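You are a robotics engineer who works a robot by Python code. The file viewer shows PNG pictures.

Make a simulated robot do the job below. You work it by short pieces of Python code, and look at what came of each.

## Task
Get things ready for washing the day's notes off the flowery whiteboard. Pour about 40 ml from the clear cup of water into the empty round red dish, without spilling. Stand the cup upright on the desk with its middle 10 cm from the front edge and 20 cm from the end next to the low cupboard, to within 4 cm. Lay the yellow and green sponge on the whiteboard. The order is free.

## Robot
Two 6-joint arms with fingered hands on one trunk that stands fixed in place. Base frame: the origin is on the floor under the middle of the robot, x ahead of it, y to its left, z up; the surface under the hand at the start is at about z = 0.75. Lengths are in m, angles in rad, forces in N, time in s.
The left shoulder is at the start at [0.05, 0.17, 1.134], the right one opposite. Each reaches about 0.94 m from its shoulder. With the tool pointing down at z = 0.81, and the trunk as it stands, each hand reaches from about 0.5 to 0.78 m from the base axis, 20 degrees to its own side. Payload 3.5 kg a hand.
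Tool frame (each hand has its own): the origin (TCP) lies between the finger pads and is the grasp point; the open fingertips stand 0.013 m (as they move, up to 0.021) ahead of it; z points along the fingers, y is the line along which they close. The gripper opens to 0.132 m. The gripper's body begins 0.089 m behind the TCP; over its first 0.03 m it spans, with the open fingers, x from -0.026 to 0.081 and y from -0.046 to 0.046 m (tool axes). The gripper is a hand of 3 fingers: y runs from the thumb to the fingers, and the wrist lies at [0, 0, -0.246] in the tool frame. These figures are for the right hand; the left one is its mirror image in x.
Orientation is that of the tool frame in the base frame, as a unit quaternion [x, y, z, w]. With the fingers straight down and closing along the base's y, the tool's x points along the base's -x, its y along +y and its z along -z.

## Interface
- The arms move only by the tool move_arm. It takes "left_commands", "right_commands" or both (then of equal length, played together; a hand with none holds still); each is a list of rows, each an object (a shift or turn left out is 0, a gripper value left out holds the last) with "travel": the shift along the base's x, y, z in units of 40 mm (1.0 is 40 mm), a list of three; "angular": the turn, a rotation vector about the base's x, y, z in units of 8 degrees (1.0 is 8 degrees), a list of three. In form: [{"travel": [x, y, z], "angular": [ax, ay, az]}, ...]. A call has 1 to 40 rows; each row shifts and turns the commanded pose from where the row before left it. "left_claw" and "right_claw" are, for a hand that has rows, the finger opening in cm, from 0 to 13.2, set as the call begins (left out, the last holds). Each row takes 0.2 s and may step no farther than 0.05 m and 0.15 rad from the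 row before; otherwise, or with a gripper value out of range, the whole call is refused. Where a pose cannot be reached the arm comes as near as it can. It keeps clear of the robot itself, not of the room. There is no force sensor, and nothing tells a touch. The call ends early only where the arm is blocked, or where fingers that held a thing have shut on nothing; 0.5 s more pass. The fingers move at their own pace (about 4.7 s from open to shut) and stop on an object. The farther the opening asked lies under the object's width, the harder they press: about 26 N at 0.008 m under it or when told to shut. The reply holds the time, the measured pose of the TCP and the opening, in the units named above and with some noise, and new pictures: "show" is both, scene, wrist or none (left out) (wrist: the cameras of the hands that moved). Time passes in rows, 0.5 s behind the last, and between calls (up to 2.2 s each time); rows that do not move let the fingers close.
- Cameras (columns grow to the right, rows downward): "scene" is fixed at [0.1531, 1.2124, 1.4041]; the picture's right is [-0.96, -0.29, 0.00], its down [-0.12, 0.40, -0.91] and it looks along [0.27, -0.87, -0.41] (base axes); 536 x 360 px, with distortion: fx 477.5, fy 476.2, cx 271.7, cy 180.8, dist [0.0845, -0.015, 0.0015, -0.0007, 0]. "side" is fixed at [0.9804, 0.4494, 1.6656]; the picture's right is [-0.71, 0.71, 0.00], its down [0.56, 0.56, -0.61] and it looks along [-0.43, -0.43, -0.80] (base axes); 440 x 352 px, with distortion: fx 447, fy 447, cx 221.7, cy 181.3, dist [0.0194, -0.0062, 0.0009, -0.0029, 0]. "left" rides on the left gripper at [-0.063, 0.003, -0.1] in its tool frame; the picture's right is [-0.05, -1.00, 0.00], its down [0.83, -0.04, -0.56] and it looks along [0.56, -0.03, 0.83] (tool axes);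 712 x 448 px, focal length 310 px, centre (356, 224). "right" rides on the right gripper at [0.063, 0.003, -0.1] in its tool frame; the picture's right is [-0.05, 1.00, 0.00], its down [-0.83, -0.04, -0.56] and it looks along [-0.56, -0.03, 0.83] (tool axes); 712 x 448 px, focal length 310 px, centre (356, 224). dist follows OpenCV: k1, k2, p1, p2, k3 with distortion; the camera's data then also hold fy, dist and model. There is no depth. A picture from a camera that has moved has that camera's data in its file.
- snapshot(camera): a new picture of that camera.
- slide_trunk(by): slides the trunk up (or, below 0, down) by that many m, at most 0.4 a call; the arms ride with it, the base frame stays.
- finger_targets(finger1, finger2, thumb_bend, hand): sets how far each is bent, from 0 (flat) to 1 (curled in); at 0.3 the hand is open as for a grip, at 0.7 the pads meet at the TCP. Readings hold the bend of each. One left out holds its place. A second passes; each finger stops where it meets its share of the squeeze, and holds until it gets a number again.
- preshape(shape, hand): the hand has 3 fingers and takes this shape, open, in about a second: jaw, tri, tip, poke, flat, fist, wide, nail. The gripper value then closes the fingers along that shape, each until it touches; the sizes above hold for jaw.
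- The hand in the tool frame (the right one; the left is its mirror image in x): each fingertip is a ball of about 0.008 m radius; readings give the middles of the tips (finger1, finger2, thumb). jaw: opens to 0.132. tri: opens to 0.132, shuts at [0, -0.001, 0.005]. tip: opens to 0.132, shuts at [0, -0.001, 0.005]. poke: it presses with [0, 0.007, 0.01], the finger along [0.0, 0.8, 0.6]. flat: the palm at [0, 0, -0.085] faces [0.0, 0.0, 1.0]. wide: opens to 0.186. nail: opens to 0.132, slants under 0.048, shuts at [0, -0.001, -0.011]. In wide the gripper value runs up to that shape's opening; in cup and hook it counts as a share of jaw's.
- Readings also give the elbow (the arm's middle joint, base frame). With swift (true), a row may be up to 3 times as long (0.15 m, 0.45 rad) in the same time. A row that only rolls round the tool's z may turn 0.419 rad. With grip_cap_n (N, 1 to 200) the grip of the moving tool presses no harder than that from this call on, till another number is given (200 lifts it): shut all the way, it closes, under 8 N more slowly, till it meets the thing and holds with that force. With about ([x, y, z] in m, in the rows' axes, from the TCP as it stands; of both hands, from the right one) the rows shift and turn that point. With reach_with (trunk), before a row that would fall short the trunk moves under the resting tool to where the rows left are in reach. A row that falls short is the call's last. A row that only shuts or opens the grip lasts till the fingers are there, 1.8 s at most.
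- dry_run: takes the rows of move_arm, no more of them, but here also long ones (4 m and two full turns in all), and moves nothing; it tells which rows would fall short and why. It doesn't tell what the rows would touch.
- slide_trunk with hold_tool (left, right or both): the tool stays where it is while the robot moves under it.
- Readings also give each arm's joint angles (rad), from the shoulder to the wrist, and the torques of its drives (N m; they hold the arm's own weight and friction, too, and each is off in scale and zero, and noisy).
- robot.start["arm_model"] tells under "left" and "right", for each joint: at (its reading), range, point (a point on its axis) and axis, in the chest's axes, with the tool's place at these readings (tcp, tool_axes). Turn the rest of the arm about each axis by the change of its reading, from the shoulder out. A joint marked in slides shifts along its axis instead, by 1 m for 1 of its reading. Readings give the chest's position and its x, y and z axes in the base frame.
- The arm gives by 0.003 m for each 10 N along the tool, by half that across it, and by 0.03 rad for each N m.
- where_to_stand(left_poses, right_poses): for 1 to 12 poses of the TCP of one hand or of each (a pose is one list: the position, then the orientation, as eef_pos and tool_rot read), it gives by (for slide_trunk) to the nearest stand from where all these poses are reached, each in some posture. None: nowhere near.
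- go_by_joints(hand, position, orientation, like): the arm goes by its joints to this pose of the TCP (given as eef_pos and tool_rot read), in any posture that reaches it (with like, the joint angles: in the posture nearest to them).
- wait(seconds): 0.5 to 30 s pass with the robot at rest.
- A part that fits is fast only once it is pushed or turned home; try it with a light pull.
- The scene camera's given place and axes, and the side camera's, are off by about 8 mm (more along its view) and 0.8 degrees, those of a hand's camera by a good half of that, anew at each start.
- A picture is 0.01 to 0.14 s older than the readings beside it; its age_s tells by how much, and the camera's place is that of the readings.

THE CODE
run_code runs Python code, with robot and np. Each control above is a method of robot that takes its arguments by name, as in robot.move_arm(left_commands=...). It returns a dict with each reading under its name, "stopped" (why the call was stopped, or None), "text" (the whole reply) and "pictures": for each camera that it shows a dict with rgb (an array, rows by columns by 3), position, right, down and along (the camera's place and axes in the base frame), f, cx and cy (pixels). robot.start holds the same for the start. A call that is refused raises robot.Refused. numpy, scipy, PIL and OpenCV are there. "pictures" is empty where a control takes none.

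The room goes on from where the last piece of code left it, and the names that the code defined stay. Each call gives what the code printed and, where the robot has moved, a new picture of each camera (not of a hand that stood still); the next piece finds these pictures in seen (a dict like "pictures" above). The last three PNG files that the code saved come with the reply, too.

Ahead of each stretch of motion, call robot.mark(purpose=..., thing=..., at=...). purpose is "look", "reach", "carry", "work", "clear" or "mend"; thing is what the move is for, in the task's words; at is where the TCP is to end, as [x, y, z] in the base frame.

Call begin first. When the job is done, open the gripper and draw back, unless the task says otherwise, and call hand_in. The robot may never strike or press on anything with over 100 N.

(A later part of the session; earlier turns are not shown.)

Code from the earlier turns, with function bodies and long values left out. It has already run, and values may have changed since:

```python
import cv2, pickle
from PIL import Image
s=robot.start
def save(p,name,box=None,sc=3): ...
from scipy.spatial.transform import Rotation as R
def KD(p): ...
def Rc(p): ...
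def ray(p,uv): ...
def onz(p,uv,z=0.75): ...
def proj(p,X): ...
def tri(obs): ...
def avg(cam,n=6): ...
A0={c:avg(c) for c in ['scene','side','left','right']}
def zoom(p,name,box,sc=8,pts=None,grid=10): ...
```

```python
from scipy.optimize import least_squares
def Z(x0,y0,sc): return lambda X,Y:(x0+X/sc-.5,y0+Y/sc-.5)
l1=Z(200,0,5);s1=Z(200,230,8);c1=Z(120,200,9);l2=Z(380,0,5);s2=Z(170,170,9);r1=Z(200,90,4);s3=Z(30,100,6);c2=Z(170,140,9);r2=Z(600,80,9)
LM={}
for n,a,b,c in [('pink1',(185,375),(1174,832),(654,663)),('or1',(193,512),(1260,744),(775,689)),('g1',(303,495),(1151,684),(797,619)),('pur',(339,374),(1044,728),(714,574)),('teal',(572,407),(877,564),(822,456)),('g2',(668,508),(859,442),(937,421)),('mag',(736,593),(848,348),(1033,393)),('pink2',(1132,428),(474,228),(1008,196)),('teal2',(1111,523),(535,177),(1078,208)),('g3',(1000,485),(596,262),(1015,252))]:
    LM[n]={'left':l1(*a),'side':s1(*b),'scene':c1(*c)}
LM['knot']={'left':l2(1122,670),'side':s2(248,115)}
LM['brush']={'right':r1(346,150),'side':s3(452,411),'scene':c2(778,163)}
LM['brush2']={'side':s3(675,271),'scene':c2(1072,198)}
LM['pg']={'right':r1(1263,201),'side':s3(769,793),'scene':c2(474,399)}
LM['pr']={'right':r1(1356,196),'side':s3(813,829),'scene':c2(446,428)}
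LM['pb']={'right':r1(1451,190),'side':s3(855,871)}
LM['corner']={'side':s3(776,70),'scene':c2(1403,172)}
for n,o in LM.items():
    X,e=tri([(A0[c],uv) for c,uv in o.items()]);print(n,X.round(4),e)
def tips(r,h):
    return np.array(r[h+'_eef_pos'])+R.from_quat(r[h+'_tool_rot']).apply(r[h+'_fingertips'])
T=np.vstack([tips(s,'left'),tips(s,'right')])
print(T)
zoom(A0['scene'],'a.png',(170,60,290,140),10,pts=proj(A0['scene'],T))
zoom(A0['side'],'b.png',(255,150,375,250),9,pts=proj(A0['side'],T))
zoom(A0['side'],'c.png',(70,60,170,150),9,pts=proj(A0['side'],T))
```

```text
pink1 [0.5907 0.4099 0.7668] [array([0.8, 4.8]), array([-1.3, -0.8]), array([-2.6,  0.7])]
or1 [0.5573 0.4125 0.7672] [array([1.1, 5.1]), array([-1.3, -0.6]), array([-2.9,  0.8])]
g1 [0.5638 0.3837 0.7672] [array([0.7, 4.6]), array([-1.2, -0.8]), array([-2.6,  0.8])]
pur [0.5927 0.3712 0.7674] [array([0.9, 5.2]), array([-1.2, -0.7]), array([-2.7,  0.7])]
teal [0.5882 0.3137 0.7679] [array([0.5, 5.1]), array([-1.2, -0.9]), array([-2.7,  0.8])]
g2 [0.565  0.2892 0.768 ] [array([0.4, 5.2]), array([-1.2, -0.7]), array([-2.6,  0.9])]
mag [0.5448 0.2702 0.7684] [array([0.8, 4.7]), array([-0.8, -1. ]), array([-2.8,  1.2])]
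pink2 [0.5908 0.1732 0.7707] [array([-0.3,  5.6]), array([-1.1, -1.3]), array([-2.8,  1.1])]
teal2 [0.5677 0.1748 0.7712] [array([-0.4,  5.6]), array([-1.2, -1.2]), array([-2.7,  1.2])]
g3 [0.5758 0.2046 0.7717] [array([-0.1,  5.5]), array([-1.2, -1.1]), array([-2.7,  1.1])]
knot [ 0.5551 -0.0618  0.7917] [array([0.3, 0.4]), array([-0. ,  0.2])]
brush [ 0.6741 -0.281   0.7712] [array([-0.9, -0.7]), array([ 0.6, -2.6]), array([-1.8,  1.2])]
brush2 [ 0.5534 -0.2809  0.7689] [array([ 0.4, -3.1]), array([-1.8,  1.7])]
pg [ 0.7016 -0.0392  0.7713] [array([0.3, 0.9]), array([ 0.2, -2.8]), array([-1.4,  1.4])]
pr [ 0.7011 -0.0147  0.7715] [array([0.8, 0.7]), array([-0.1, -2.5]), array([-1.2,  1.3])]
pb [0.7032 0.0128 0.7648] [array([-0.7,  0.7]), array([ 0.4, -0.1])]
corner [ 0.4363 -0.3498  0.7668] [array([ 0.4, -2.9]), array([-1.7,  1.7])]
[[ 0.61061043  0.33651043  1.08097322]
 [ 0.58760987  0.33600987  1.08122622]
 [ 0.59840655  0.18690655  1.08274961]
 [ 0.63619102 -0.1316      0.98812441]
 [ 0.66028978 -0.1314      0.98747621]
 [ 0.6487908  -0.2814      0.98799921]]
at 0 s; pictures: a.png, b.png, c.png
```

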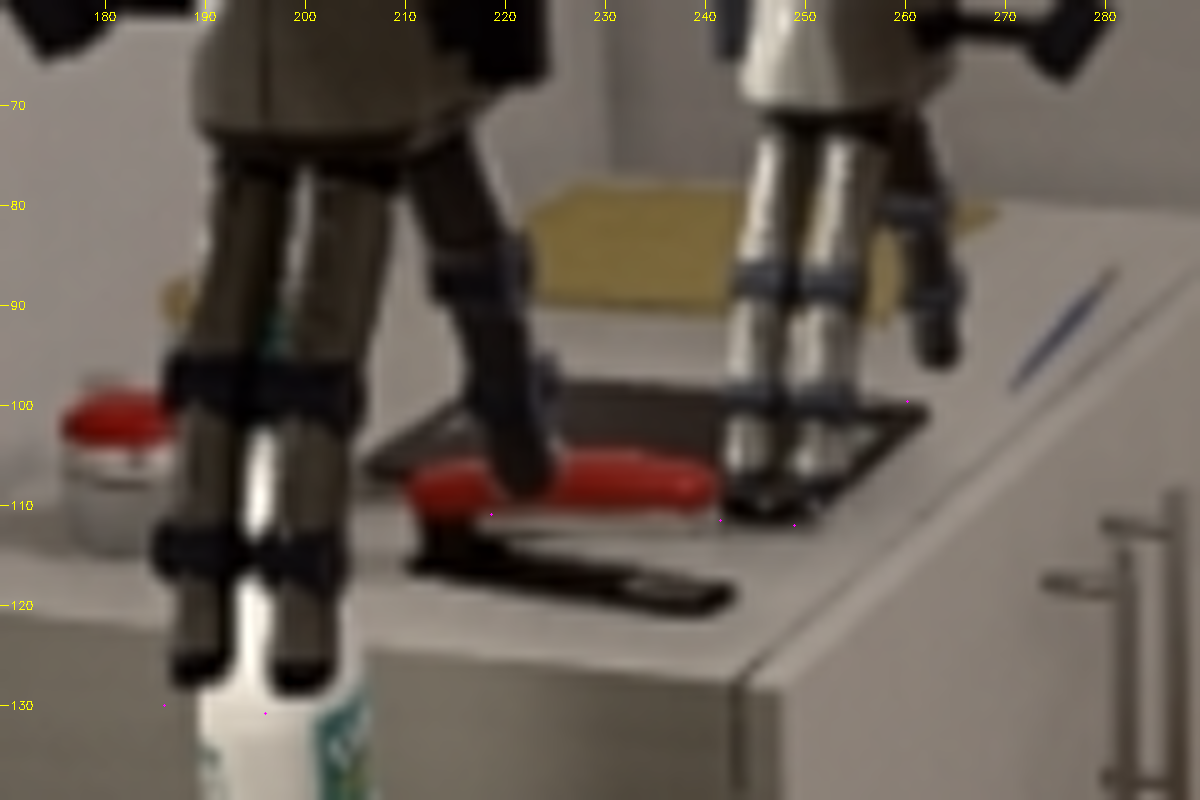

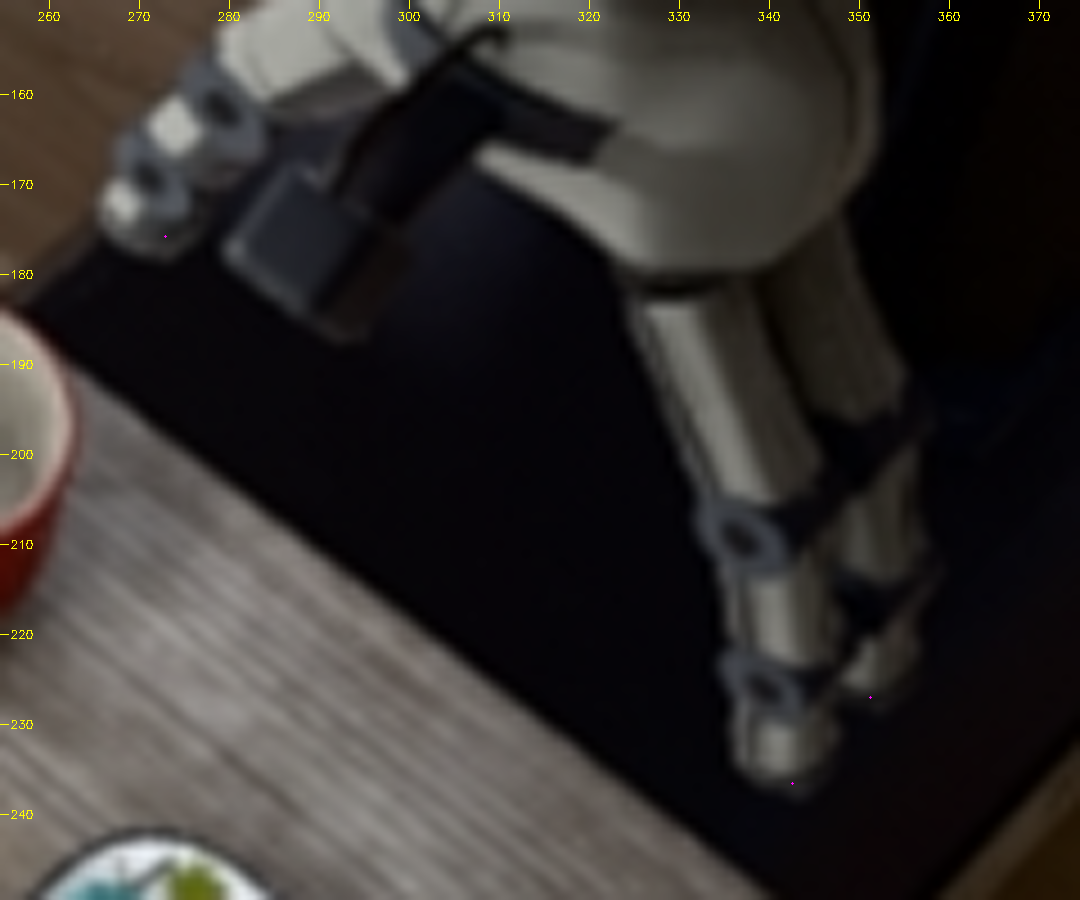

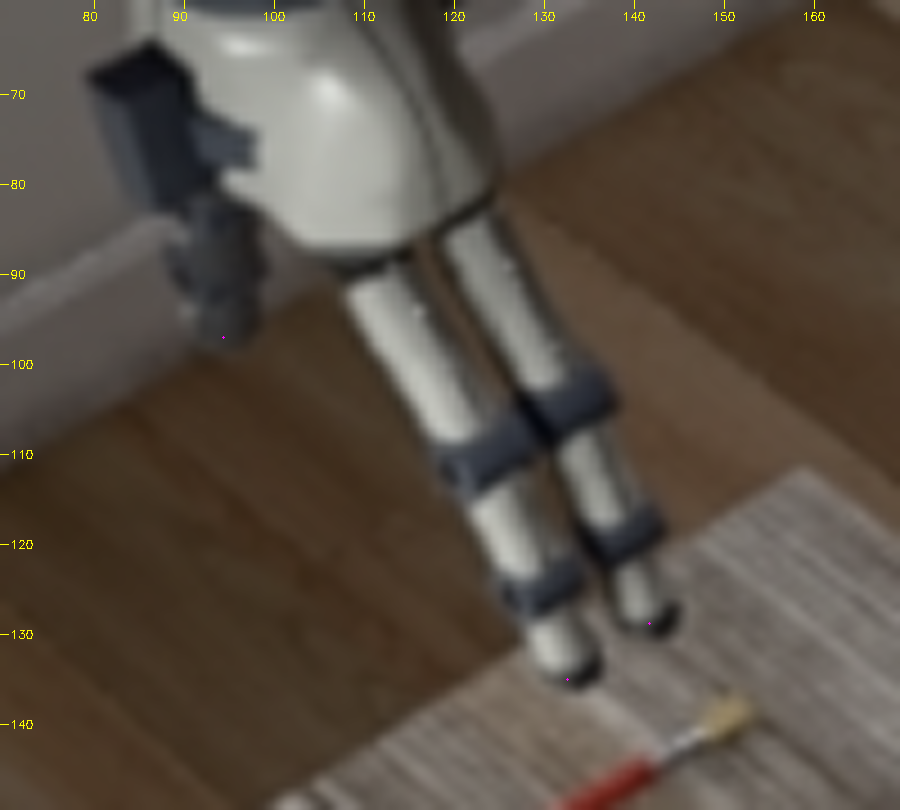

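```python
c3=Z(170,60,10);s4=Z(255,150,9);s5=Z(70,60,9)
KN=[('scene',T[0],c3(203,655)),('scene',T[1],c3(303,662)),('scene',T[2],c3(525,468)),('scene',T[3],c3(822,478)),('scene',T[4],c3(750,473)),('scene',T[5],c3(937,346)),
('side',T[0],s4(785,757)),('side',T[1],s4(872,672)),('side',T[2],s4(157,220)),('side',T[3],s5(650,607)),('side',T[4],s5(570,657)),('side',T[5],s5(226,320))]
def adj(p,d):
    q=dict(p);M=Rc(p)
    q['position']=np.array(p['position'])+M.T@d[:3]
    M2=R.from_rotvec(d[3:]).as_matrix()@M
    q['right'],q['down'],q['along']=M2;return q
cams=['scene','side','left','right'];names=list(LM)
def res(x):
    C={c:adj(A0[c],x[6*i:6*i+6]) for i,c in enumerate(cams)}
    r=[]
    for i,c in enumerate(cams):
        k=1 if i<2 else .55
        r+=list(x[6*i:6*i+6]/(k*np.array([.005,.005,.009,.009,.009,.009])))
    X=x[25:].reshape(-1,3);zt=x[24]
    for j,n in enumerate(names):
        for c,uv in LM[n].items(): r+=list((proj(C[c],X[j])[0]-uv)/.4)
        if n in('knot','corner'): r.append((X[j,2]-zt)/.0005)
        if n in('brush','brush2'): r.append((X[j,2]-zt-.0035)/.001)
        if j<10: r.append((X[j,2]-X[:10,2].mean())/.001)
    r.append((zt-.75)/.005)
    for c,Y,uv in KN: r+=list((proj(C[c],Y)[0]-uv)/1.)
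    return np.array(r)
x0=np.r_[np.zeros(24),.75,np.concatenate([tri([(A0[c],uv) for c,uv in LM[n].items()])[0] for n in names])]
sol=least_squares(res,x0);x=sol.x
print(sol.cost,x[24]);print(x[:24].reshape(4,6).round(4))
for n,X in zip(names,x[25:].reshape(-1,3)):print(n,X.round(4))
OFF={c:x[6*i:6*i+6] for i,c in enumerate(cams)}
C0={c:adj(A0[c],OFF[c]) for c in cams}
print(sol.fun[-24:].round(1))
```

```text
13.524540899094971 0.7528841564078282
[[-0.0031  0.      0.0062  0.0101  0.0053 -0.0038]
 [ 0.0018  0.0022 -0.0033  0.0024  0.0022 -0.0001]
 [-0.0017  0.0008  0.0058  0.0013  0.0078  0.0018]
 [ 0.      0.0007  0.0034  0.0011  0.0016 -0.0045]]
pink1 [0.5916 0.4159 0.7612]
or1 [0.5586 0.4187 0.7619]
g1 [0.5647 0.3896 0.7616]
pur [0.5937 0.3772 0.7615]
teal [0.5892 0.3194 0.7614]
g2 [0.5662 0.2949 0.7616]
mag [0.5459 0.2761 0.762 ]
pink2 [0.5918 0.1781 0.7621]
teal2 [0.5688 0.1796 0.7625]
g3 [0.5767 0.2096 0.7628]
knot [ 0.5411 -0.082   0.753 ]
brush [ 0.6808 -0.2833  0.7563]
brush2 [ 0.5597 -0.2796  0.7561]
pg [ 0.7075 -0.0357  0.7605]
pr [ 0.7071 -0.0111  0.7612]
pb [0.7071 0.0143 0.7608]
corner [ 0.4423 -0.3494  0.7529]
[-0.5  0.2 -0.4  0.3 -0.1 -0.5  0.4 -0.4  0.2 -0.3  0.2  0.3  0.1  0.2
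 -0.9  0.1  0.6 -0.5  0.3 -0.1  0.2  0.6  0.4  0.2]
at 0 s; pictures: none, as the robot has not moved
```

```python
def circ(c,r,n=120,ax=None):
    a=np.linspace(0,2*np.pi,n,endpoint=False);P=np.c_[r*np.cos(a),r*np.sin(a),0*a]
    if ax is not None: P=ax.apply(P)
    return np.array(c)+P
def dcurve(p,X,uvs):
    Q=proj(p,X);out=[]
    A=Q;B=np.roll(Q,-1,0);D=B-A
    for uv in uvs:
        t=np.clip(((uv-A)*D).sum(1)/(D*D).sum(1),0,1);E=uv-(A+t[:,None]*D);d=np.linalg.norm(E,axis=1);i=d.argmin()
        out.append(d[i]*np.sign(D[i,0]*E[i,1]-D[i,1]*E[i,0]))
    return out
def fitc(obs,x0):
    f=lambda x:np.concatenate([dcurve(p,circ(x[:3],x[3]),np.array(u)) for p,u in obs])
    so=least_squares(f,x0,x_scale=.01);return so.x,so.fun
rim_obs=[(C0['side'],[s2(*a) for a in [(125,738),(265,611),(399,722),(260,859),(165,648),(360,645),(365,815),(160,825)]]),
(C0['scene'],[c2(*a) for a in [(210,372),(315,324),(418,365),(315,413)]]),
(C0['right'],[r2(*a) for a in [(684,800),(720,670),(800,550),(900,467),(1000,410),(725,905),(870,950),(990,930)]]),
(C0['left'],[l2(*a) for a in [(690,10),(735,55),(800,72),(880,50),(945,8)]])]
rim,e=fitc(rim_obs,[.68,.1,.83,.033]);print('rim',rim.round(4),e.round(1))
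dish_obs=[(C0['side'],[s2(*a) for a in [(518,243),(680,110),(833,240),(675,368),(565,150),(790,150),(790,328),(560,330)]]),
(C0['scene'],[c2(*a) for a in [(806,487),(940,430),(1070,487),(940,543)]]),
(C0['left'],[l2(*a) for a in [(506,840),(560,730),(700,650),(800,675),(846,765),(790,875),(640,950),(540,920)]])]
dish,e=fitc(dish_obs,[.52,.05,.8,.04]);print('dish',dish.round(4),e.round(1))
wat_obs=[(C0['side'],[s2(*a) for a in [(172,810),(210,760),(275,739),(335,755),(370,790)]]),
(C0['right'],[r2(*a) for a in [(345,590),(400,450),(530,315),(720,232),(830,255),(886,360),(830,490),(680,630),(490,705),(385,675)]])]
wat,e=fitc(wat_obs,[.68,.1,.78,.027]);print('wat',wat.round(4),e.round(1))
zt=.752
for c,pts in [('side',[s3(776,70),s3(430,291),s3(50,540),s3(1020,255),s4(80,368),s4(770,898),(439,324)]),('left',[(0,171),l2(0,945),l2(550,965),l2(1500,1010),(711,202)]),('right',[(190,0),r1(62,0),r1(255,680)]),('scene',[c2(1403,172),c2(710,99)])]:
    print(c,[onz(C0[c],u,zt).round(3)[:2].tolist() for u in pts])
for a,b,c in [((686,303),(484,543),(500,124)),((968,443),(518,735),(412,250)),((853,607),(347,775),(310,200)),((583,490),(326,580),(500,124))]:
    print(tri([(C0['right'],r1(*a)),(C0['side'],s3(*b))]))
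```

```text
rim [0.7006 0.1014 0.8366 0.0313] [ 0.3  0.4  0.1  0.4  0.6  0.3  0.3  0.7  0.1 -0.2  0.5  0.8 -0.6 -0.
  0.9  0.3 -0.5 -0.6 -0.   0.1 -0.  -0.5 -0.3 -0.3  0.6]
dish [0.5115 0.0544 0.7994 0.0419] [-0.6  0.1  0.4 -0.1 -0.8  0.6  0.   0.  -0.2 -0.7 -0.1 -0.   0.4 -0.8
  0.3  0.1  1.  -0.4 -0.4  0. ]
wat [0.6998 0.1017 0.7848 0.0259] [ 0.1  0.1 -0.  -0.1 -0.1  0.2 -0.8 -0.4  0.5  0.1  0.4 -0.5 -0.8  0.4
  0.3]
side [[0.442, -0.35], [0.644, -0.351], [0.839, -0.348], [0.441, -0.179], [0.439, 0.056], [0.439, 0.292], [0.436, 0.539]]
left [[0.436, 0.802], [0.438, 0.222], [0.441, 0.049], [0.441, -0.255], [0.443, -0.305]]
right [[0.566, -0.349], [0.64, -0.35], [0.867, -0.351]]
scene [[0.443, -0.352], [0.733, -0.35]]
(array([ 0.71992927, -0.19502518,  0.78267099]), [array([-0.9,  1.1]), array([0.6, 0.1])])
(array([ 0.76646296, -0.11399644,  0.78075117]), [array([ 0.4, -0.4]), array([-0.3, -0. ])])
(array([ 0.82321489, -0.14465989,  0.78174455]), [array([ 0.1, -0.2]), array([-0.1, -0. ])])
(array([ 0.77619718, -0.22617633,  0.78193048]), [array([-0.2,  0.3]), array([0.2, 0.1])])
at 0 s; pictures: none, as the robot has not moved
```

```python
bot_obs=[(C0['side'],[s2(*a) for a in [(195,945),(230,972),(280,982),(330,968),(365,935)]]),
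(C0['right'],[r2(*a) for a in [(168,500),(185,420),(235,330),(310,255),(380,208),(185,555)]]),
(C0['scene'],[c2(*a) for a in [(258,612),(290,627),(330,631),(370,625),(402,607)]])]
f=lambda x:np.concatenate([dcurve(p,circ([x[0],x[1],x[2]],x[3]),np.array(u)) for p,u in bot_obs]+[[(x[0]-.7)/.0005,(x[1]-.1016)/.0005]])
so=least_squares(f,[.7,.1,.752,.023],x_scale=.01);bot=so.x;print(bot.round(4),so.fun.round(1))
M=np.vstack([circ(q[:3],q[3],50) for q in (rim,wat,bot)])
zoom(C0['scene'],'a.png',(180,168,232,216),18,pts=proj(C0['scene'],M))
zoom(C0['side'],'b.png',(175,230,225,285),18,pts=proj(C0['side'],M))
zoom(C0['right'],'c.png',(600,80,712,200),9,pts=proj(C0['right'],M))
for n,c,u,z in [('tray1','side',s3(776,728),.77),('tray2','side',s3(925,857),.77),('tray3','side',s3(622,1112),.77),('tray4','side',s3(482,965),.77),
 ('wb','side',s1(75,570),.758),('wb','side',s1(575,98),.758),('wb','side',s1(1325,740),.758),('wb','scene',c1(113,600),.758),('bottle','right',(320,260),.752),('bottle','right',(345,265),.752),('bottle','side',s3(115,740),.752),('bottle','side',s3(40,798),.752),('txt','side',s1(680,880),.758)]:
    print(n,onz(C0[c],u,z).round(3))
print(tri([(C0['side'],s3(922,857)),(C0['right'],r1(1558,120))]))
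```

```text
[0.6998 0.1015 0.7549 0.0251] [ 0.  -0.1 -0.2 -0.2 -0.2 -0.1 -0.4  0.   0.3  0.7 -0.  -0.2 -0.2 -0.1
  0.  -0.  -0.4 -0.2]
tray1 [ 0.69  -0.051  0.77 ]
tray2 [0.687 0.033 0.77 ]
tray3 [0.832 0.033 0.77 ]
tray4 [ 0.833 -0.049  0.77 ]
wb [0.74  0.17  0.758]
wb [0.539 0.17  0.758]
wb [0.544 0.43  0.758]
wb [0.738 0.426 0.758]
bottle [ 0.872 -0.27   0.752]
bottle [ 0.884 -0.235  0.752]
bottle [ 0.873 -0.243  0.752]
bottle [ 0.908 -0.241  0.752]
txt [0.688 0.336 0.758]
(array([0.68744943, 0.03119621, 0.7681171 ]), [array([ 0., -0.]), array([-0.1,  0.1])])
at 0 s; pictures: a.png, b.png, c.png
```

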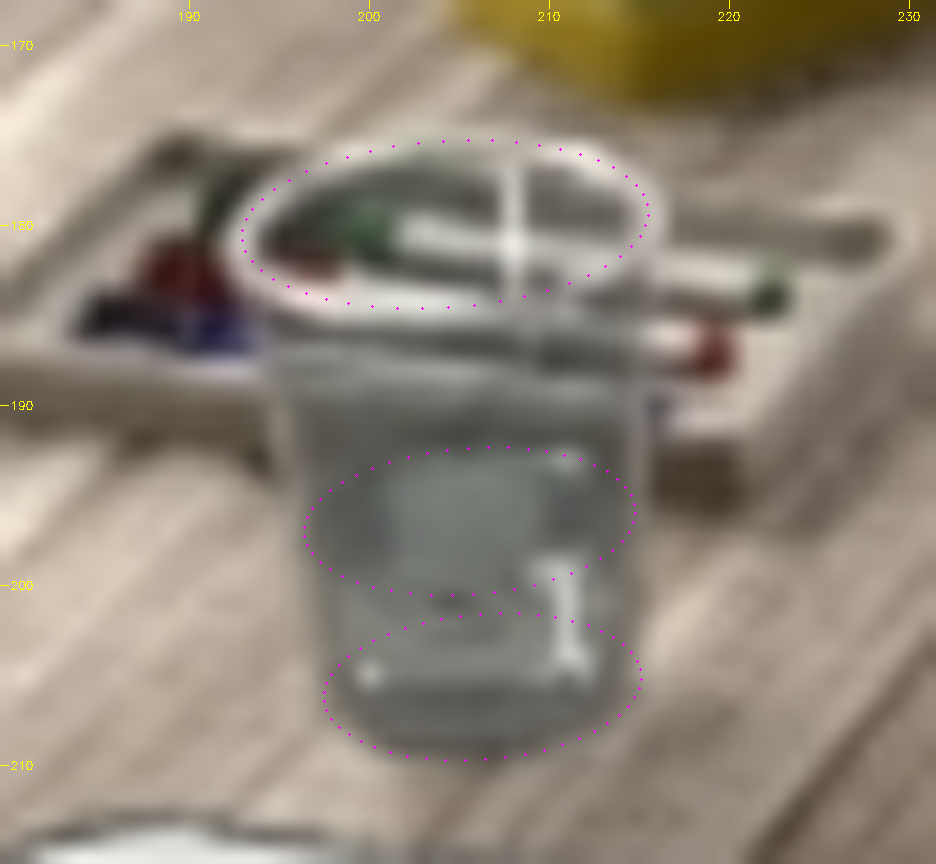

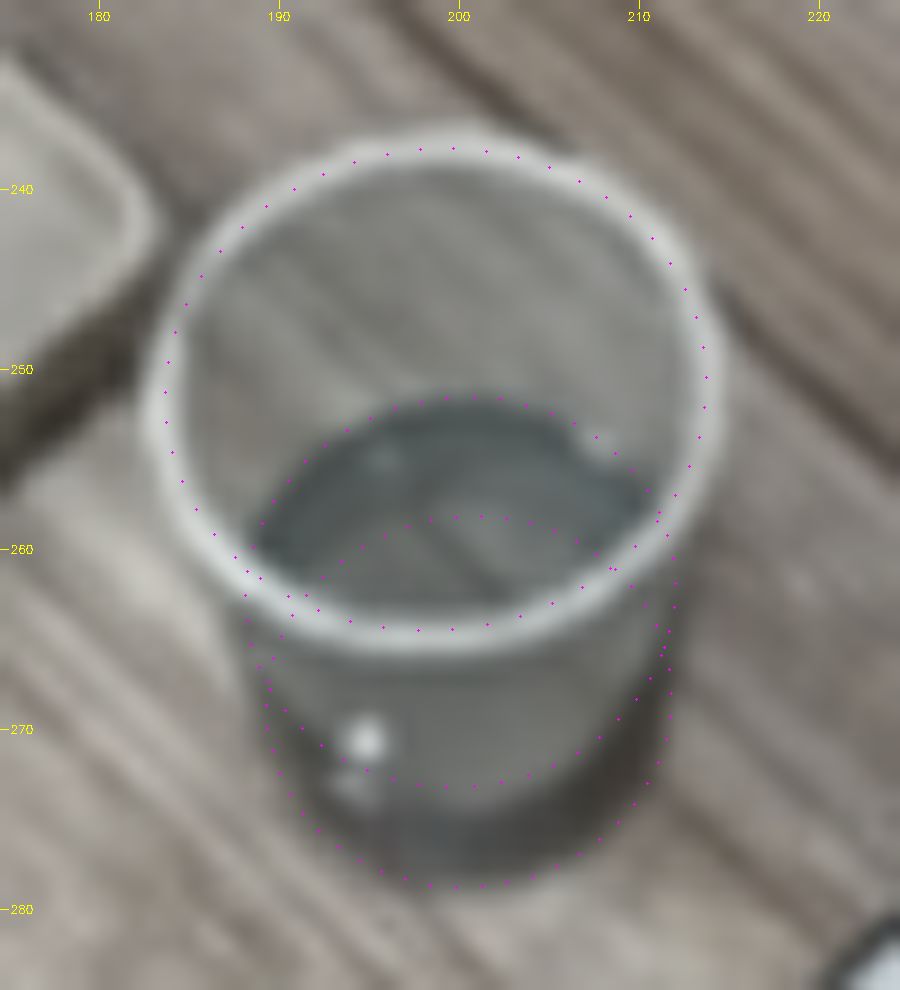

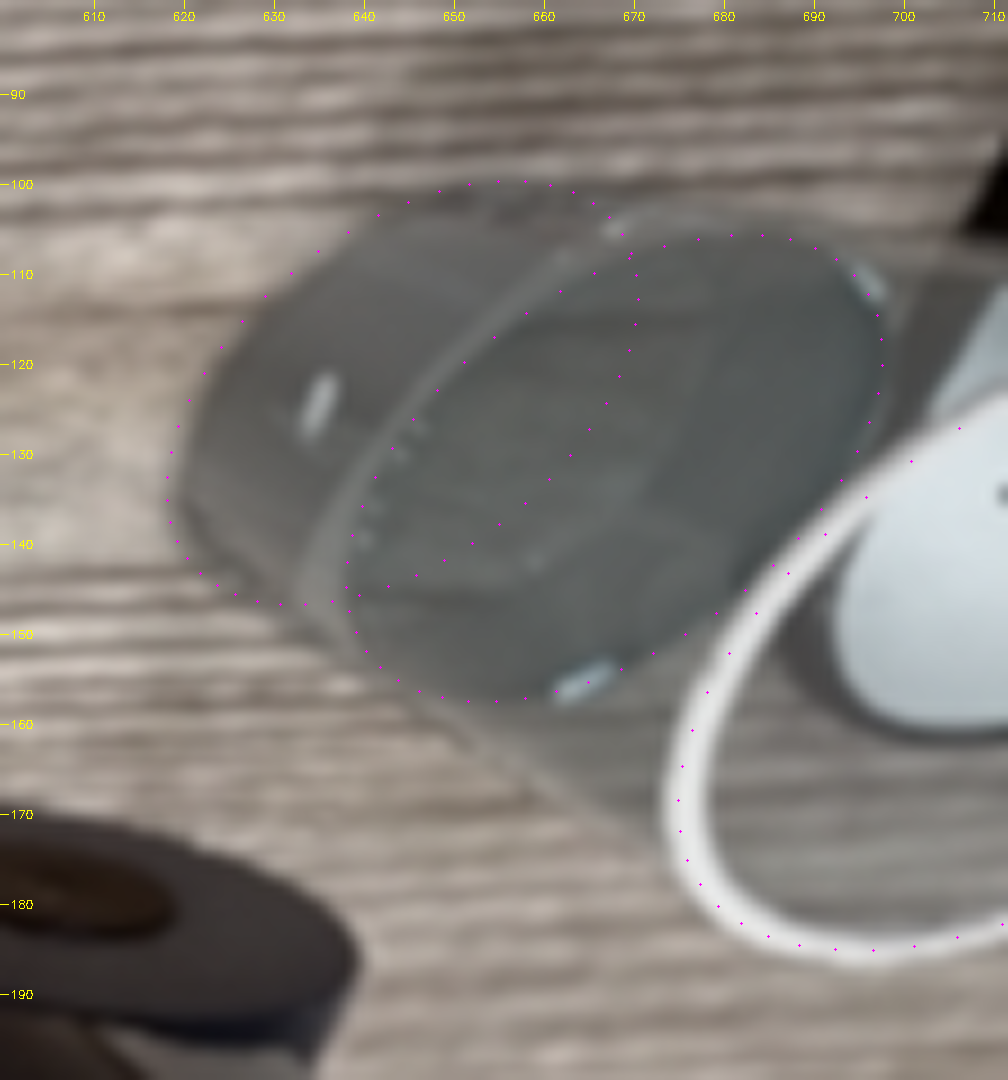

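```python
from scipy.spatial.transform import Slerp
from math import comb
def ori(az,p):
    az,p=np.radians([az,p]);z=np.array([np.cos(az)*np.cos(p),np.sin(az)*np.cos(p),-np.sin(p)])
    x=np.array([np.cos(az)*np.sin(p),np.sin(az)*np.sin(p),np.cos(p)]);return R.from_matrix(np.c_[x,np.cross(z,x),z])
CMD={h:(np.array(s[h+'_eef_pos']),R.from_quat(s[h+'_tool_rot'])) for h in('left','right')}
def ease(t): return t*t*(3-2*t)
def bez(P,R0,R1,n,rend=1.,rbeg=0.):
    P=np.array(P,float);k=len(P)-1;u=np.linspace(0,1,400)
    B=sum(comb(k,i)*((1-u)**(k-i)*u**i)[:,None]*P[i] for i in range(k+1))
    L=np.r_[0,np.cumsum(np.linalg.norm(np.diff(B,axis=0),axis=1))];L=L/L[-1] if L[-1]>0 else u
    sl=Slerp([0,1],R.concatenate([R0,R1]));out=[]
    for i in range(1,n+1):
        t=i/n;e=ease(t)
        out.append((np.array([np.interp(e,L,B[:,j]) for j in range(3)]),sl(ease(np.clip((t-rbeg)/(rend-rbeg),0,1)))))
    return out
def rows(start,poses):
    p,r=start;out=[]
    for q,w in poses:
        out.append({'travel':((q-p)/.04).tolist(),'angular':(np.degrees((w*r.inv()).as_rotvec())/8).tolist()});p,r=q,w
    return out
def lim(rs): return max(np.linalg.norm(a['travel'])*.04 for a in rs),max(np.radians(np.linalg.norm(a['angular'])*8) for a in rs)
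def rep(r,h='right'):
    print('stopped',r['stopped'],'t',r['clock'],'pos',r[h+'_eef_pos'],'cmd',CMD[h][0].round(4),'rot err deg',np.degrees((R.from_quat(r[h+'_tool_rot'])*CMD[h][1].inv()).as_rotvec()).round(2),'w',r[h+'_width'])
    print(' tips',r[h+'_fingertips'],'q',r[h+'_joint angles'],'tau',r[h+'_joint torques'],'chest',r['chest position'])
def go(right=None,left=None,**k):
    global last
    if right:k['right_commands']=rows(CMD['right'],right)
    if left:k['left_commands']=rows(CMD['left'],left)
    r=robot.move_arm(**k);last=r
    if right:CMD['right']=right[-1];rep(r)
    if left:CMD['left']=left[-1];rep(r,'left')
    return r
Rs=ori(60.5,60);zs=Rs.apply([0,0,1])
sp=np.array([.7715,-.170,.769]);Gs=sp-.012*zs
Ps=Gs+np.array([.66-.7715,.29+.170,.006])
Rc_=ori(65,25);Gc=np.array([.70,.1015,.797])
way=[(Gs-.05*zs,Rs),(Gs,Rs),(Gs+[-.03,.03,.11],Rs),(Ps+[0,-.03,.1],Rs),(Ps,Rs),(Ps+[-.03,-.06,.11],Rs),(Gc-.08*Rc_.apply([0,0,1]),Rc_),(Gc,Rc_),(Gc+[0,0,.05],Rc_),
(np.array([.5,-.01,.85]),ori(75,70)),(np.array([.5,.0,.85]),ori(75,95)),(np.array([.5,.005,.85]),ori(75,125)),(np.array([.5,-.02,.86]),ori(75,70)),(np.array([.541,-.15,.82]),ori(75,25)),(np.array([.541,-.15,.797]),ori(75,25)),(np.array([.52,-.23,.84]),ori(75,25)),(np.array([.52,-.28,.92]),ori(75,35))]
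print(robot.dry_run(right_commands=rows(CMD['right'],way))['text'])
for p,r in way:
    w=p-.246*r.apply([0,0,1]);print(w.round(3),np.linalg.norm(w-[.05,-.17,1.134]).round(3))
```

```text
right hand would fall short: row 4, 5, 6 (row 4: the arm would meet the other arm; short by 0.024 m and 0.0 rad; another posture of the arm reaches the last pose; with reach_with the robot looks for a place from which the rows are in reach)
right fingertips at the last pose, as now bent (base frame): [[0.593, -0.288, 0.929], [0.589, -0.302, 0.909], [0.447, -0.257, 0.919]]
[ 0.696 -0.304  1.036] 0.667
[ 0.708 -0.282  0.992] 0.682
[ 0.678 -0.252  1.102] 0.634
[0.596 0.148 1.098] 0.633
[0.596 0.178 0.998] 0.662
[0.566 0.118 1.108] 0.592
[ 0.575 -0.166  0.935] 0.562
[ 0.606 -0.101  0.901] 0.607
[ 0.606 -0.101  0.951] 0.589
[ 0.478 -0.091  1.081] 0.439
[0.506 0.021 1.095] 0.495
[0.537 0.141 1.052] 0.583
[ 0.478 -0.101  1.091] 0.436
[ 0.483 -0.365  0.924] 0.52
[ 0.483 -0.365  0.901] 0.529
[ 0.462 -0.445  0.944] 0.531
[ 0.468 -0.475  1.061] 0.522
at 0 s; pictures: scene, side
```

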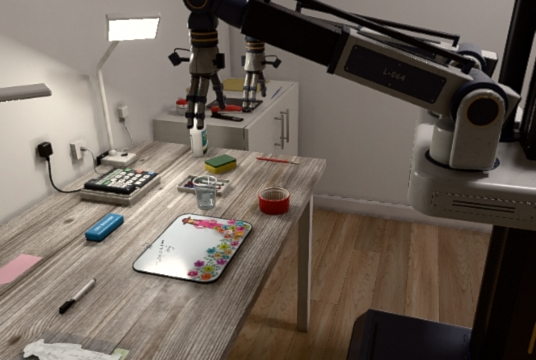

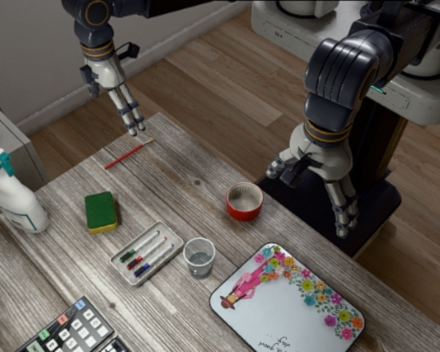

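```python
pre=Gs-.045*zs
p0,r0=CMD['right'];pl,rl=CMD['left']
n=24
pr=bez([p0,Gs-.15*zs,pre],r0,Rs,n);pl_=bez([pl,pl+[-.11,.19,.05]],rl,rl,n)
print(lim(rows(CMD['right'],pr)))
d=robot.dry_run(right_commands=rows(CMD['right'],pr),left_commands=rows(CMD['left'],pl_))['text'];print(d)
if 'fall short' not in d:
    robot.mark(purpose='reach',thing='yellow and green sponge',at=Gs.tolist())
    r=go(pr,pl_,right_claw=9.0)
    print(tips(r,'right'))
```

```text
(np.float64(0.013296073420803632), np.float64(0.1324981011562747))
every row is in reach
left fingertips at the last pose, as now bent (base frame): [[0.499, 0.526, 1.134], [0.475, 0.526, 1.133], [0.487, 0.377, 1.134]]
right fingertips at the last pose, as now bent (base frame): [[0.827, -0.22, 0.822], [0.817, -0.238, 0.81], [0.692, -0.156, 0.817]]
stopped None t 5.9 pos [0.7572, -0.1957, 0.8194] cmd [ 0.7575 -0.1948  0.8184] rot err deg [-0.19 -0.05  0.13] w 0.0899
 tips [[0.0124, 0.0512, 0.0058], [-0.0121, 0.0528, 0.0056], [-0.0006, -0.0539, 0.0042]] q [0.201, 1.422, 0.0, 0.246, 0.515, -1.285, 0.195] tau [0.48, 18.74, 0.79, -3.14, 0.3, -0.01, -0.33] chest [0.0001, 0.001, 1.1332]
stopped None t 5.9 pos [0.488, 0.4522, 1.1351] cmd [0.4887 0.4518 1.1361] rot err deg [ 0.11 -0.34 -0.  ] w 0.1319
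 tips [[-0.0119, 0.0747, 0.0053], [0.0111, 0.0742, 0.005], [0.0003, -0.0749, 0.0032]] q [0.574, 2.019, 0.0, 0.155, 0.002, -2.011, 0.997] tau [-0.42, 13.79, -0.73, 10.25, 0.09, 0.15, -0.08] chest [0.0001, 0.001, 1.1332]
[[ 0.8085069  -0.20892234  0.82066973]
 [ 0.79945681 -0.22832537  0.80865023]
 [ 0.71100727 -0.16790002  0.81532532]]
at 6 s; pictures: scene, right, left, side
```

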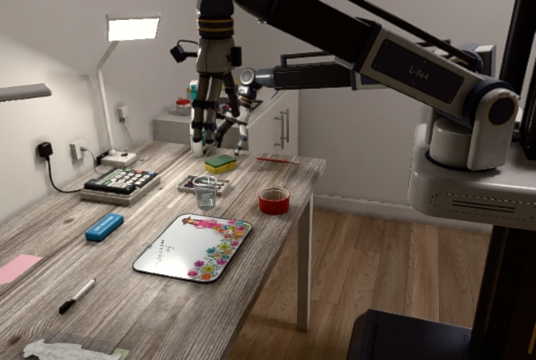

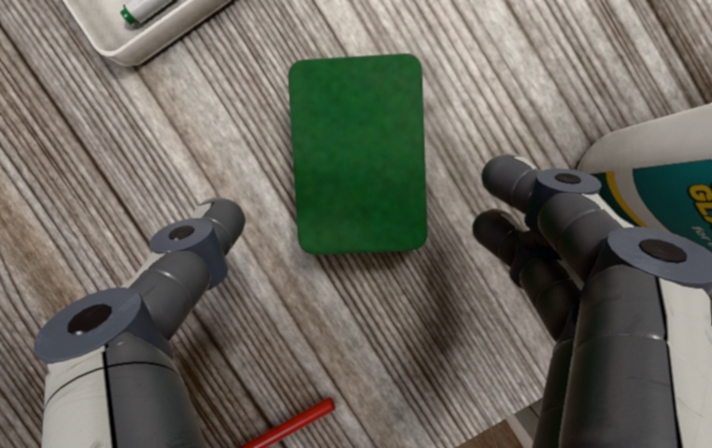

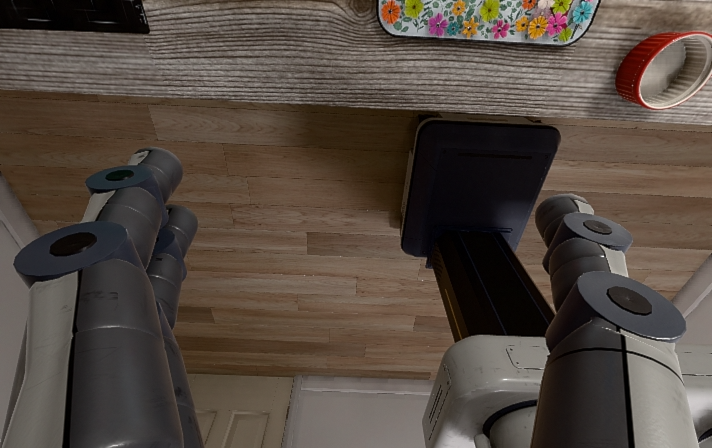

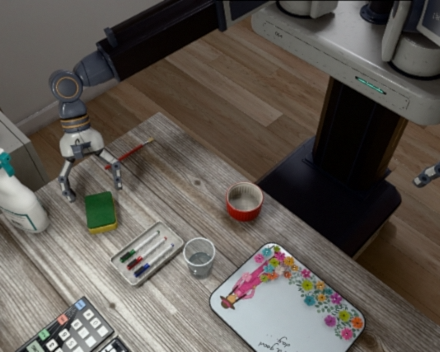

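```python
A1={c:avg(c,4) for c in ['scene','side','right']};C1={c:adj(A1[c],OFF[c]) for c in A1};r1st=r
for a,b in [((686,303),(299,255)),((968,443),(287.5,60.5)),((853,607),(421.5,53)),((583,490),(428,249)),((346,150),(333,404)),((1263,201),(128,14))]:
    print(tri([(C0['right'],r1(*a)),(C1['right'],b)]), onz(C1['right'],b,.782).round(4))
zoom(C1['right'],'a.png',(100,0,520,448),3,grid=20)
zoom(C1['side'],'b.png',(40,140,140,240),9,pts=proj(C1['side'],tips(r,'right')))
```

```text
(array([ 0.71946848, -0.19584065,  0.78137228]), [array([-1.7,  0.2]), array([-2.2, -2.9])]) [ 0.7198 -0.1976  0.782 ]
(array([ 0.76630473, -0.11505222,  0.78149813]), [array([-0.4, -0.2]), array([-0.3, -1.1])]) [ 0.7661 -0.1158  0.782 ]
(array([ 0.82160581, -0.14641964,  0.78321141]), [array([-1. , -0.4]), array([-0.5, -3.2])]) [ 0.8215 -0.1474  0.782 ]
(array([ 0.77506451, -0.22700786,  0.78423761]), [array([-1.1,  0.5]), array([-2.3, -1.9])]) [ 0.7757 -0.2289  0.782 ]
(array([ 0.68115475, -0.28416961,  0.75690491]), [array([-0.8,  0.4]), array([-1.2, -1.2])]) [ 0.6926 -0.2721  0.782 ]
(array([ 0.70678601, -0.03662191,  0.76105361]), [array([-0.5, -0.3]), array([-0.6, -1.4])]) [ 0.7132 -0.0561  0.782 ]
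at 6 s; pictures: a.png, b.png
```

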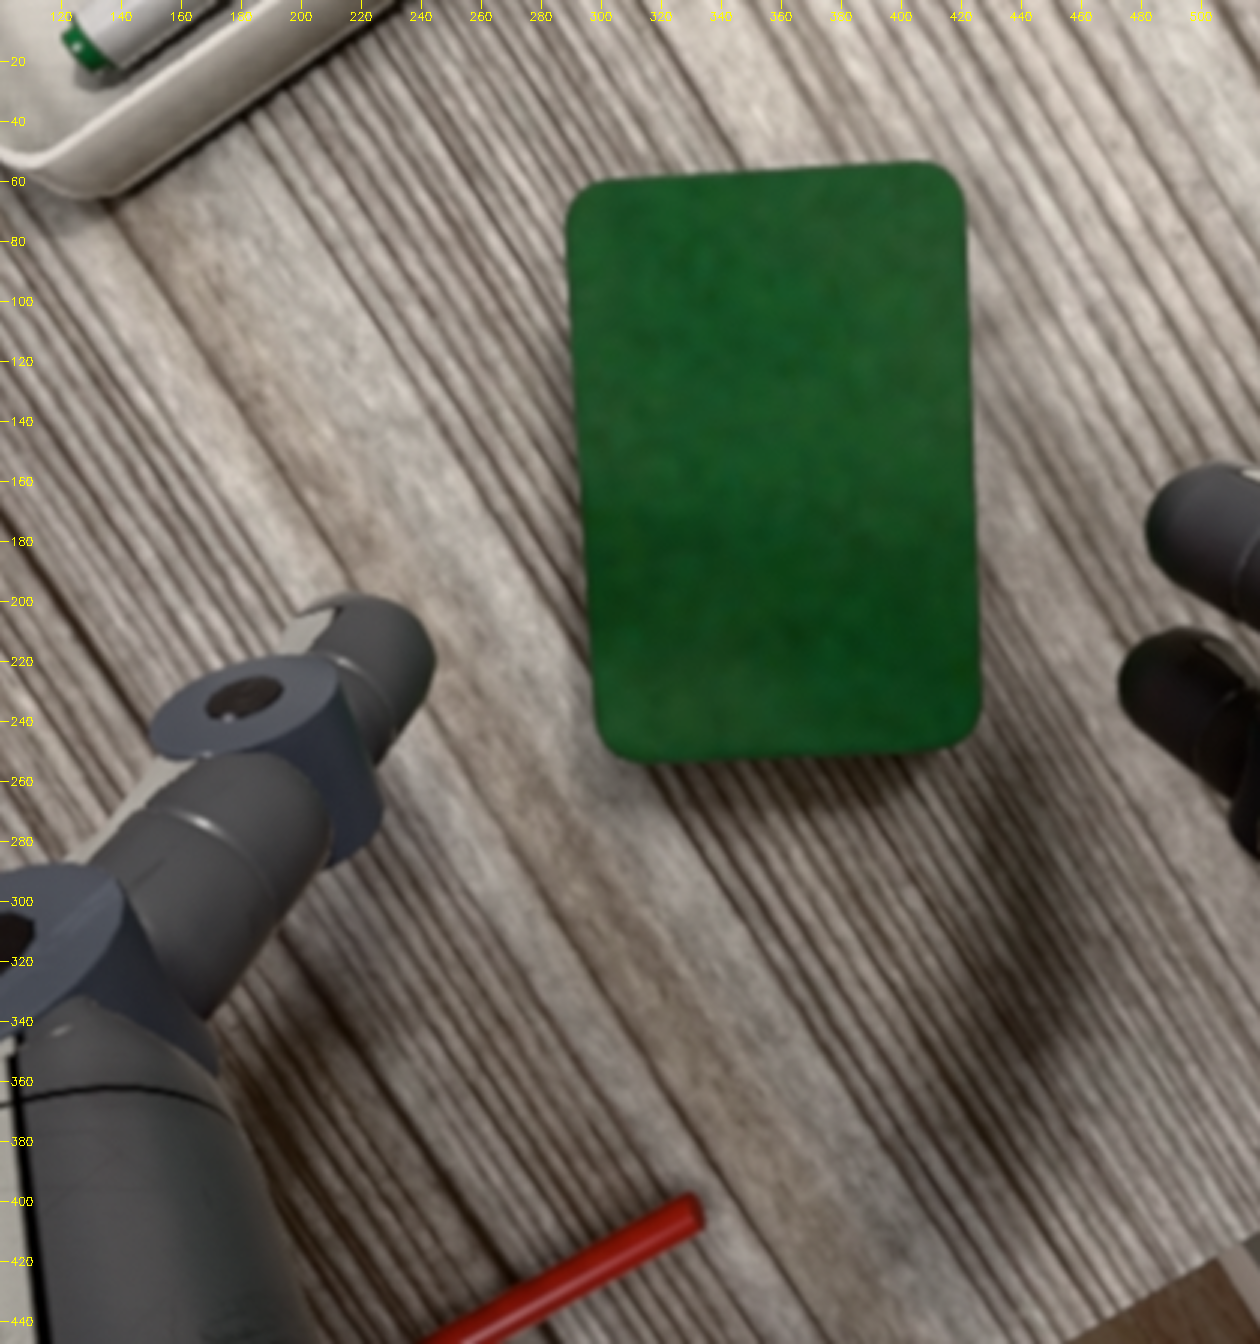

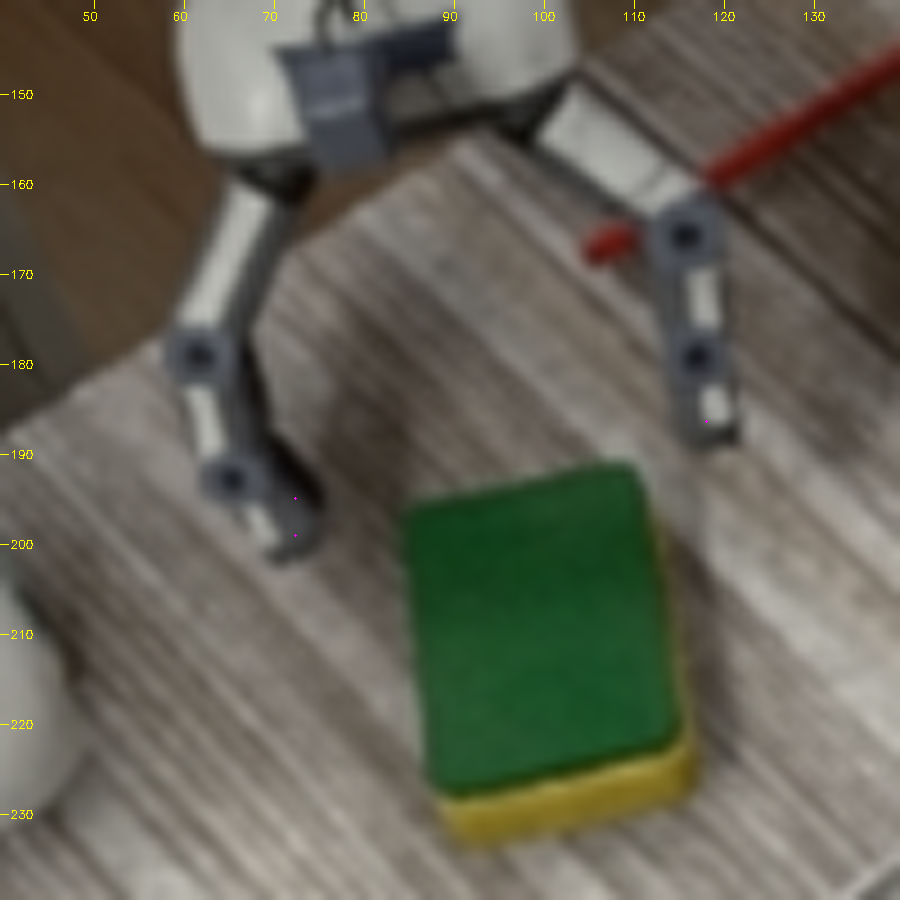

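```python
Gs=np.array([.770,-.173,.775])
robot.mark(purpose='reach',thing='yellow and green sponge',at=Gs.tolist())
r=go(bez([CMD['right'][0],Gs],Rs,Rs,6),right_claw=8.0)
print(tips(r,'right'))
if r['stopped'] is None:
    r=go([CMD['right']],right_claw=5.0,grip_cap_n=9)
    print(tips(r,'right'))
```

```text
stopped None t 7.4 pos [0.7694, -0.1735, 0.7773] cmd [ 0.77  -0.173  0.775] rot err deg [-0.19 -0.05  0.13] w 0.079
 tips [[0.0114, 0.0481, 0.0053], [-0.012, 0.0473, 0.0048], [-0.0002, -0.0488, 0.0037]] q [0.166, 1.361, 0.0, 0.262, 0.52, -1.216, 0.195] tau [0.28, 18.66, 0.81, -4.66, 0.35, 0.12, -0.36] chest [0.0001, 0.0011, 1.1332]
[[ 0.81745806 -0.18617469  0.77849786]
 [ 0.80670939 -0.2036984   0.76728022]
 [ 0.7276984  -0.14811523  0.77387072]]
stopped None t 8.7 pos [0.7693, -0.1735, 0.7777] cmd [ 0.77  -0.173  0.775] rot err deg [-0.19 -0.05  0.13] w 0.0464
 tips [[0.0113, 0.032, 0.005], [-0.0124, 0.0319, 0.0056], [0.0005, -0.0302, 0.0034]] q [0.166, 1.361, 0.0, 0.262, 0.52, -1.216, 0.195] tau [0.38, 18.44, 0.82, -4.37, 0.22, -0.02, -0.34] chest [0.0001, 0.0011, 1.1332]
[[ 0.80321136 -0.17848367  0.77906839]
 [ 0.79321607 -0.19610156  0.76674914]
 [ 0.74403069 -0.15683825  0.77492543]]
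at 9 s; pictures: scene, right, side
```

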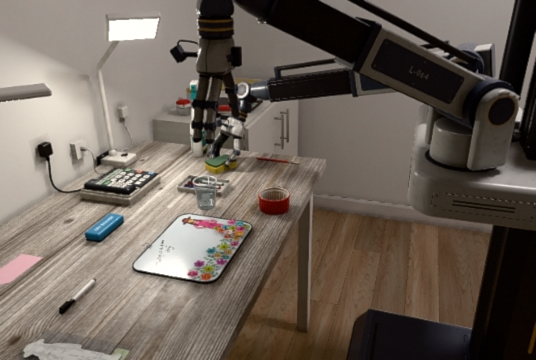

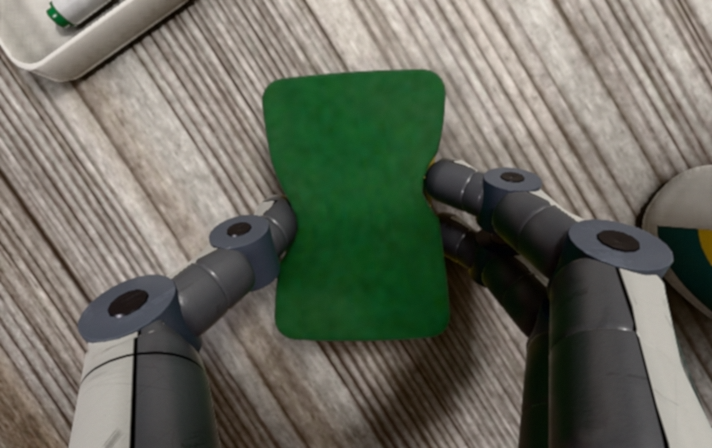

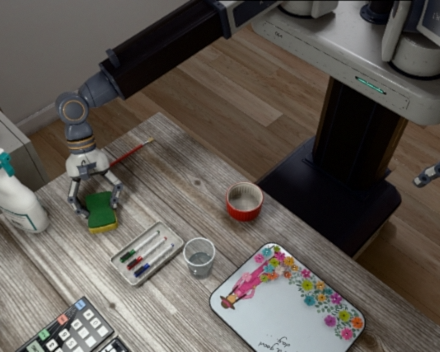

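```python
def sync(r,h='right'): CMD[h]=(np.array(r[h+'_eef_pos']),CMD[h][1])
sync(r);p0=CMD['right'][0]
Ps=np.array([.660,.287,.785])
pr=bez([p0,p0+[-.01,0,.15],[.61,.06,.93],Ps+[0,0,.19],Ps],Rs,Rs,24)
print([p.round(3).tolist() for p,_ in pr]);print(lim(rows(CMD['right'],pr)))
d=robot.dry_run(right_commands=rows(CMD['right'],pr))['text'];print(d)
ok=all(p[2]>.885 for p,_ in pr if -.01<p[1]<.21)
if 'fall short' not in d and ok:
    robot.mark(purpose='carry',thing='yellow and green sponge',at=Ps.tolist())
    r=go(pr)
```

```text
[[0.769, -0.173, 0.781], [0.768, -0.173, 0.79], [0.766, -0.171, 0.804], [0.761, -0.164, 0.822], [0.753, -0.153, 0.841], [0.743, -0.135, 0.86], [0.731, -0.112, 0.876], [0.719, -0.085, 0.89], [0.706, -0.053, 0.902], [0.694, -0.019, 0.911], [0.683, 0.017, 0.918], [0.674, 0.054, 0.922], [0.666, 0.093, 0.924], [0.66, 0.13, 0.922], [0.656, 0.167, 0.917], [0.655, 0.202, 0.908], [0.655, 0.232, 0.894], [0.656, 0.256, 0.875], [0.658, 0.272, 0.853], [0.659, 0.281, 0.831], [0.66, 0.285, 0.812], [0.66, 0.287, 0.797], [0.66, 0.287, 0.788], [0.66, 0.287, 0.785]]
(np.float64(0.038905234704585595), np.float64(0.0))
every row is in reach
right fingertips at the last pose, as now bent (base frame): [[0.693, 0.283, 0.786], [0.684, 0.265, 0.774], [0.634, 0.304, 0.781]]
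stopped None t 13.9 pos [0.6599, 0.2886, 0.7847] cmd [0.66  0.287 0.785] rot err deg [0.12 0.13 0.11] w 0.0486
 tips [[0.0122, 0.0322, 0.0044], [-0.0111, 0.034, 0.006], [0.0001, -0.0345, 0.0051]] q [-0.569, 1.367, 0.0, 0.244, 0.304, -0.918, 0.951] tau [0.21, 18.07, 0.72, -4.27, 0.1, 0.43, -0.36] chest [0.0007, 0.0007, 1.134]
at 14 s; pictures: scene, right, side
```

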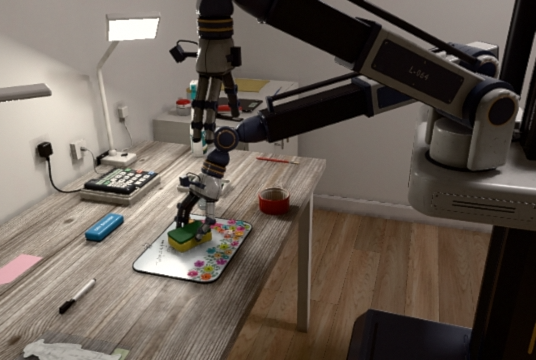

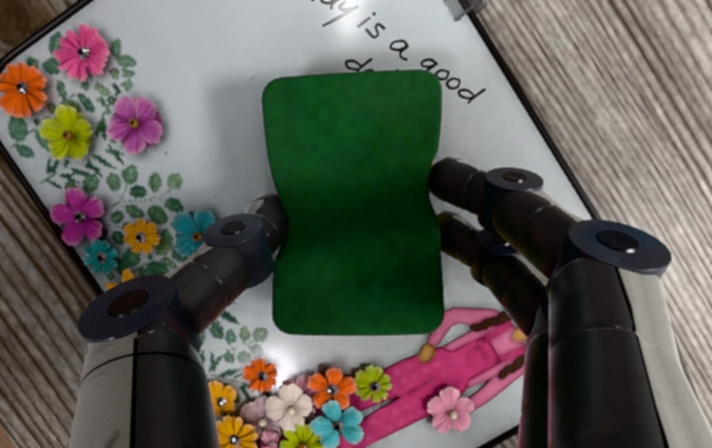

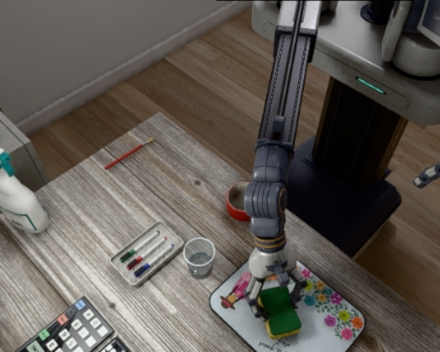

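```python
A2={c:avg(c,4) for c in ['scene','side','right']};C2={c:adj(A2[c],OFF[c]) for c in A2};r2nd=r
for n,uv in [('pink1',(85,51)),('or1',(22,87)),('g1',(66,131)),('pur',(135,123))]:
    print(n,tri([(C0[c],u) for c,u in LM[n].items()]+[(C2['right'],uv)]))
print('hand',tri([(C0['left'],l1(1010,148)),(C0['side'],s1(435,457)),(C2['right'],(427,352))]))
print('leaf',tri([(C0['left'],l1(462,381)),(C0['side'],s1(951,651)),(C2['right'],(175,181))]))
zoom(C2['scene'],'a.png',(150,195,240,270),12)
zoom(C2['right'],'b.png',(0,0,712,448),2,grid=50)
```

```text
pink1 (array([0.59201585, 0.41571285, 0.75981375]), [array([ 0.3, -0.6]), array([-0.4,  0.1]), array([-0. ,  0.3]), array([-5.1, -0.6])])
or1 (array([0.55858244, 0.41831512, 0.76060821]), [array([0.7, 0. ]), array([-0.4,  0.3]), array([-0.2,  0.3]), array([-5.6, -0.6])])
g1 (array([0.56511489, 0.38973818, 0.76102792]), [array([-0.1, -0.6]), array([-0.1,  0.2]), array([-0. ,  0.1]), array([-2.8,  1.6])])
pur (array([0.59391781, 0.37684632, 0.76025848]), [array([ 0.5, -0.3]), array([-0.3,  0.2]), array([0. , 0.2]), array([-3.5, -0.5])])
hand (array([0.6503213 , 0.21662403, 0.7606889 ]), [array([-0. , -0.7]), array([-0.1,  0.2]), array([-1.7,  2. ])])
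leaf (array([0.59254161, 0.34724607, 0.75491296]), [array([0.5, 0.2]), array([-0.2,  0.4]), array([-2. , -0.2])])
at 14 s; pictures: a.png, b.png
```

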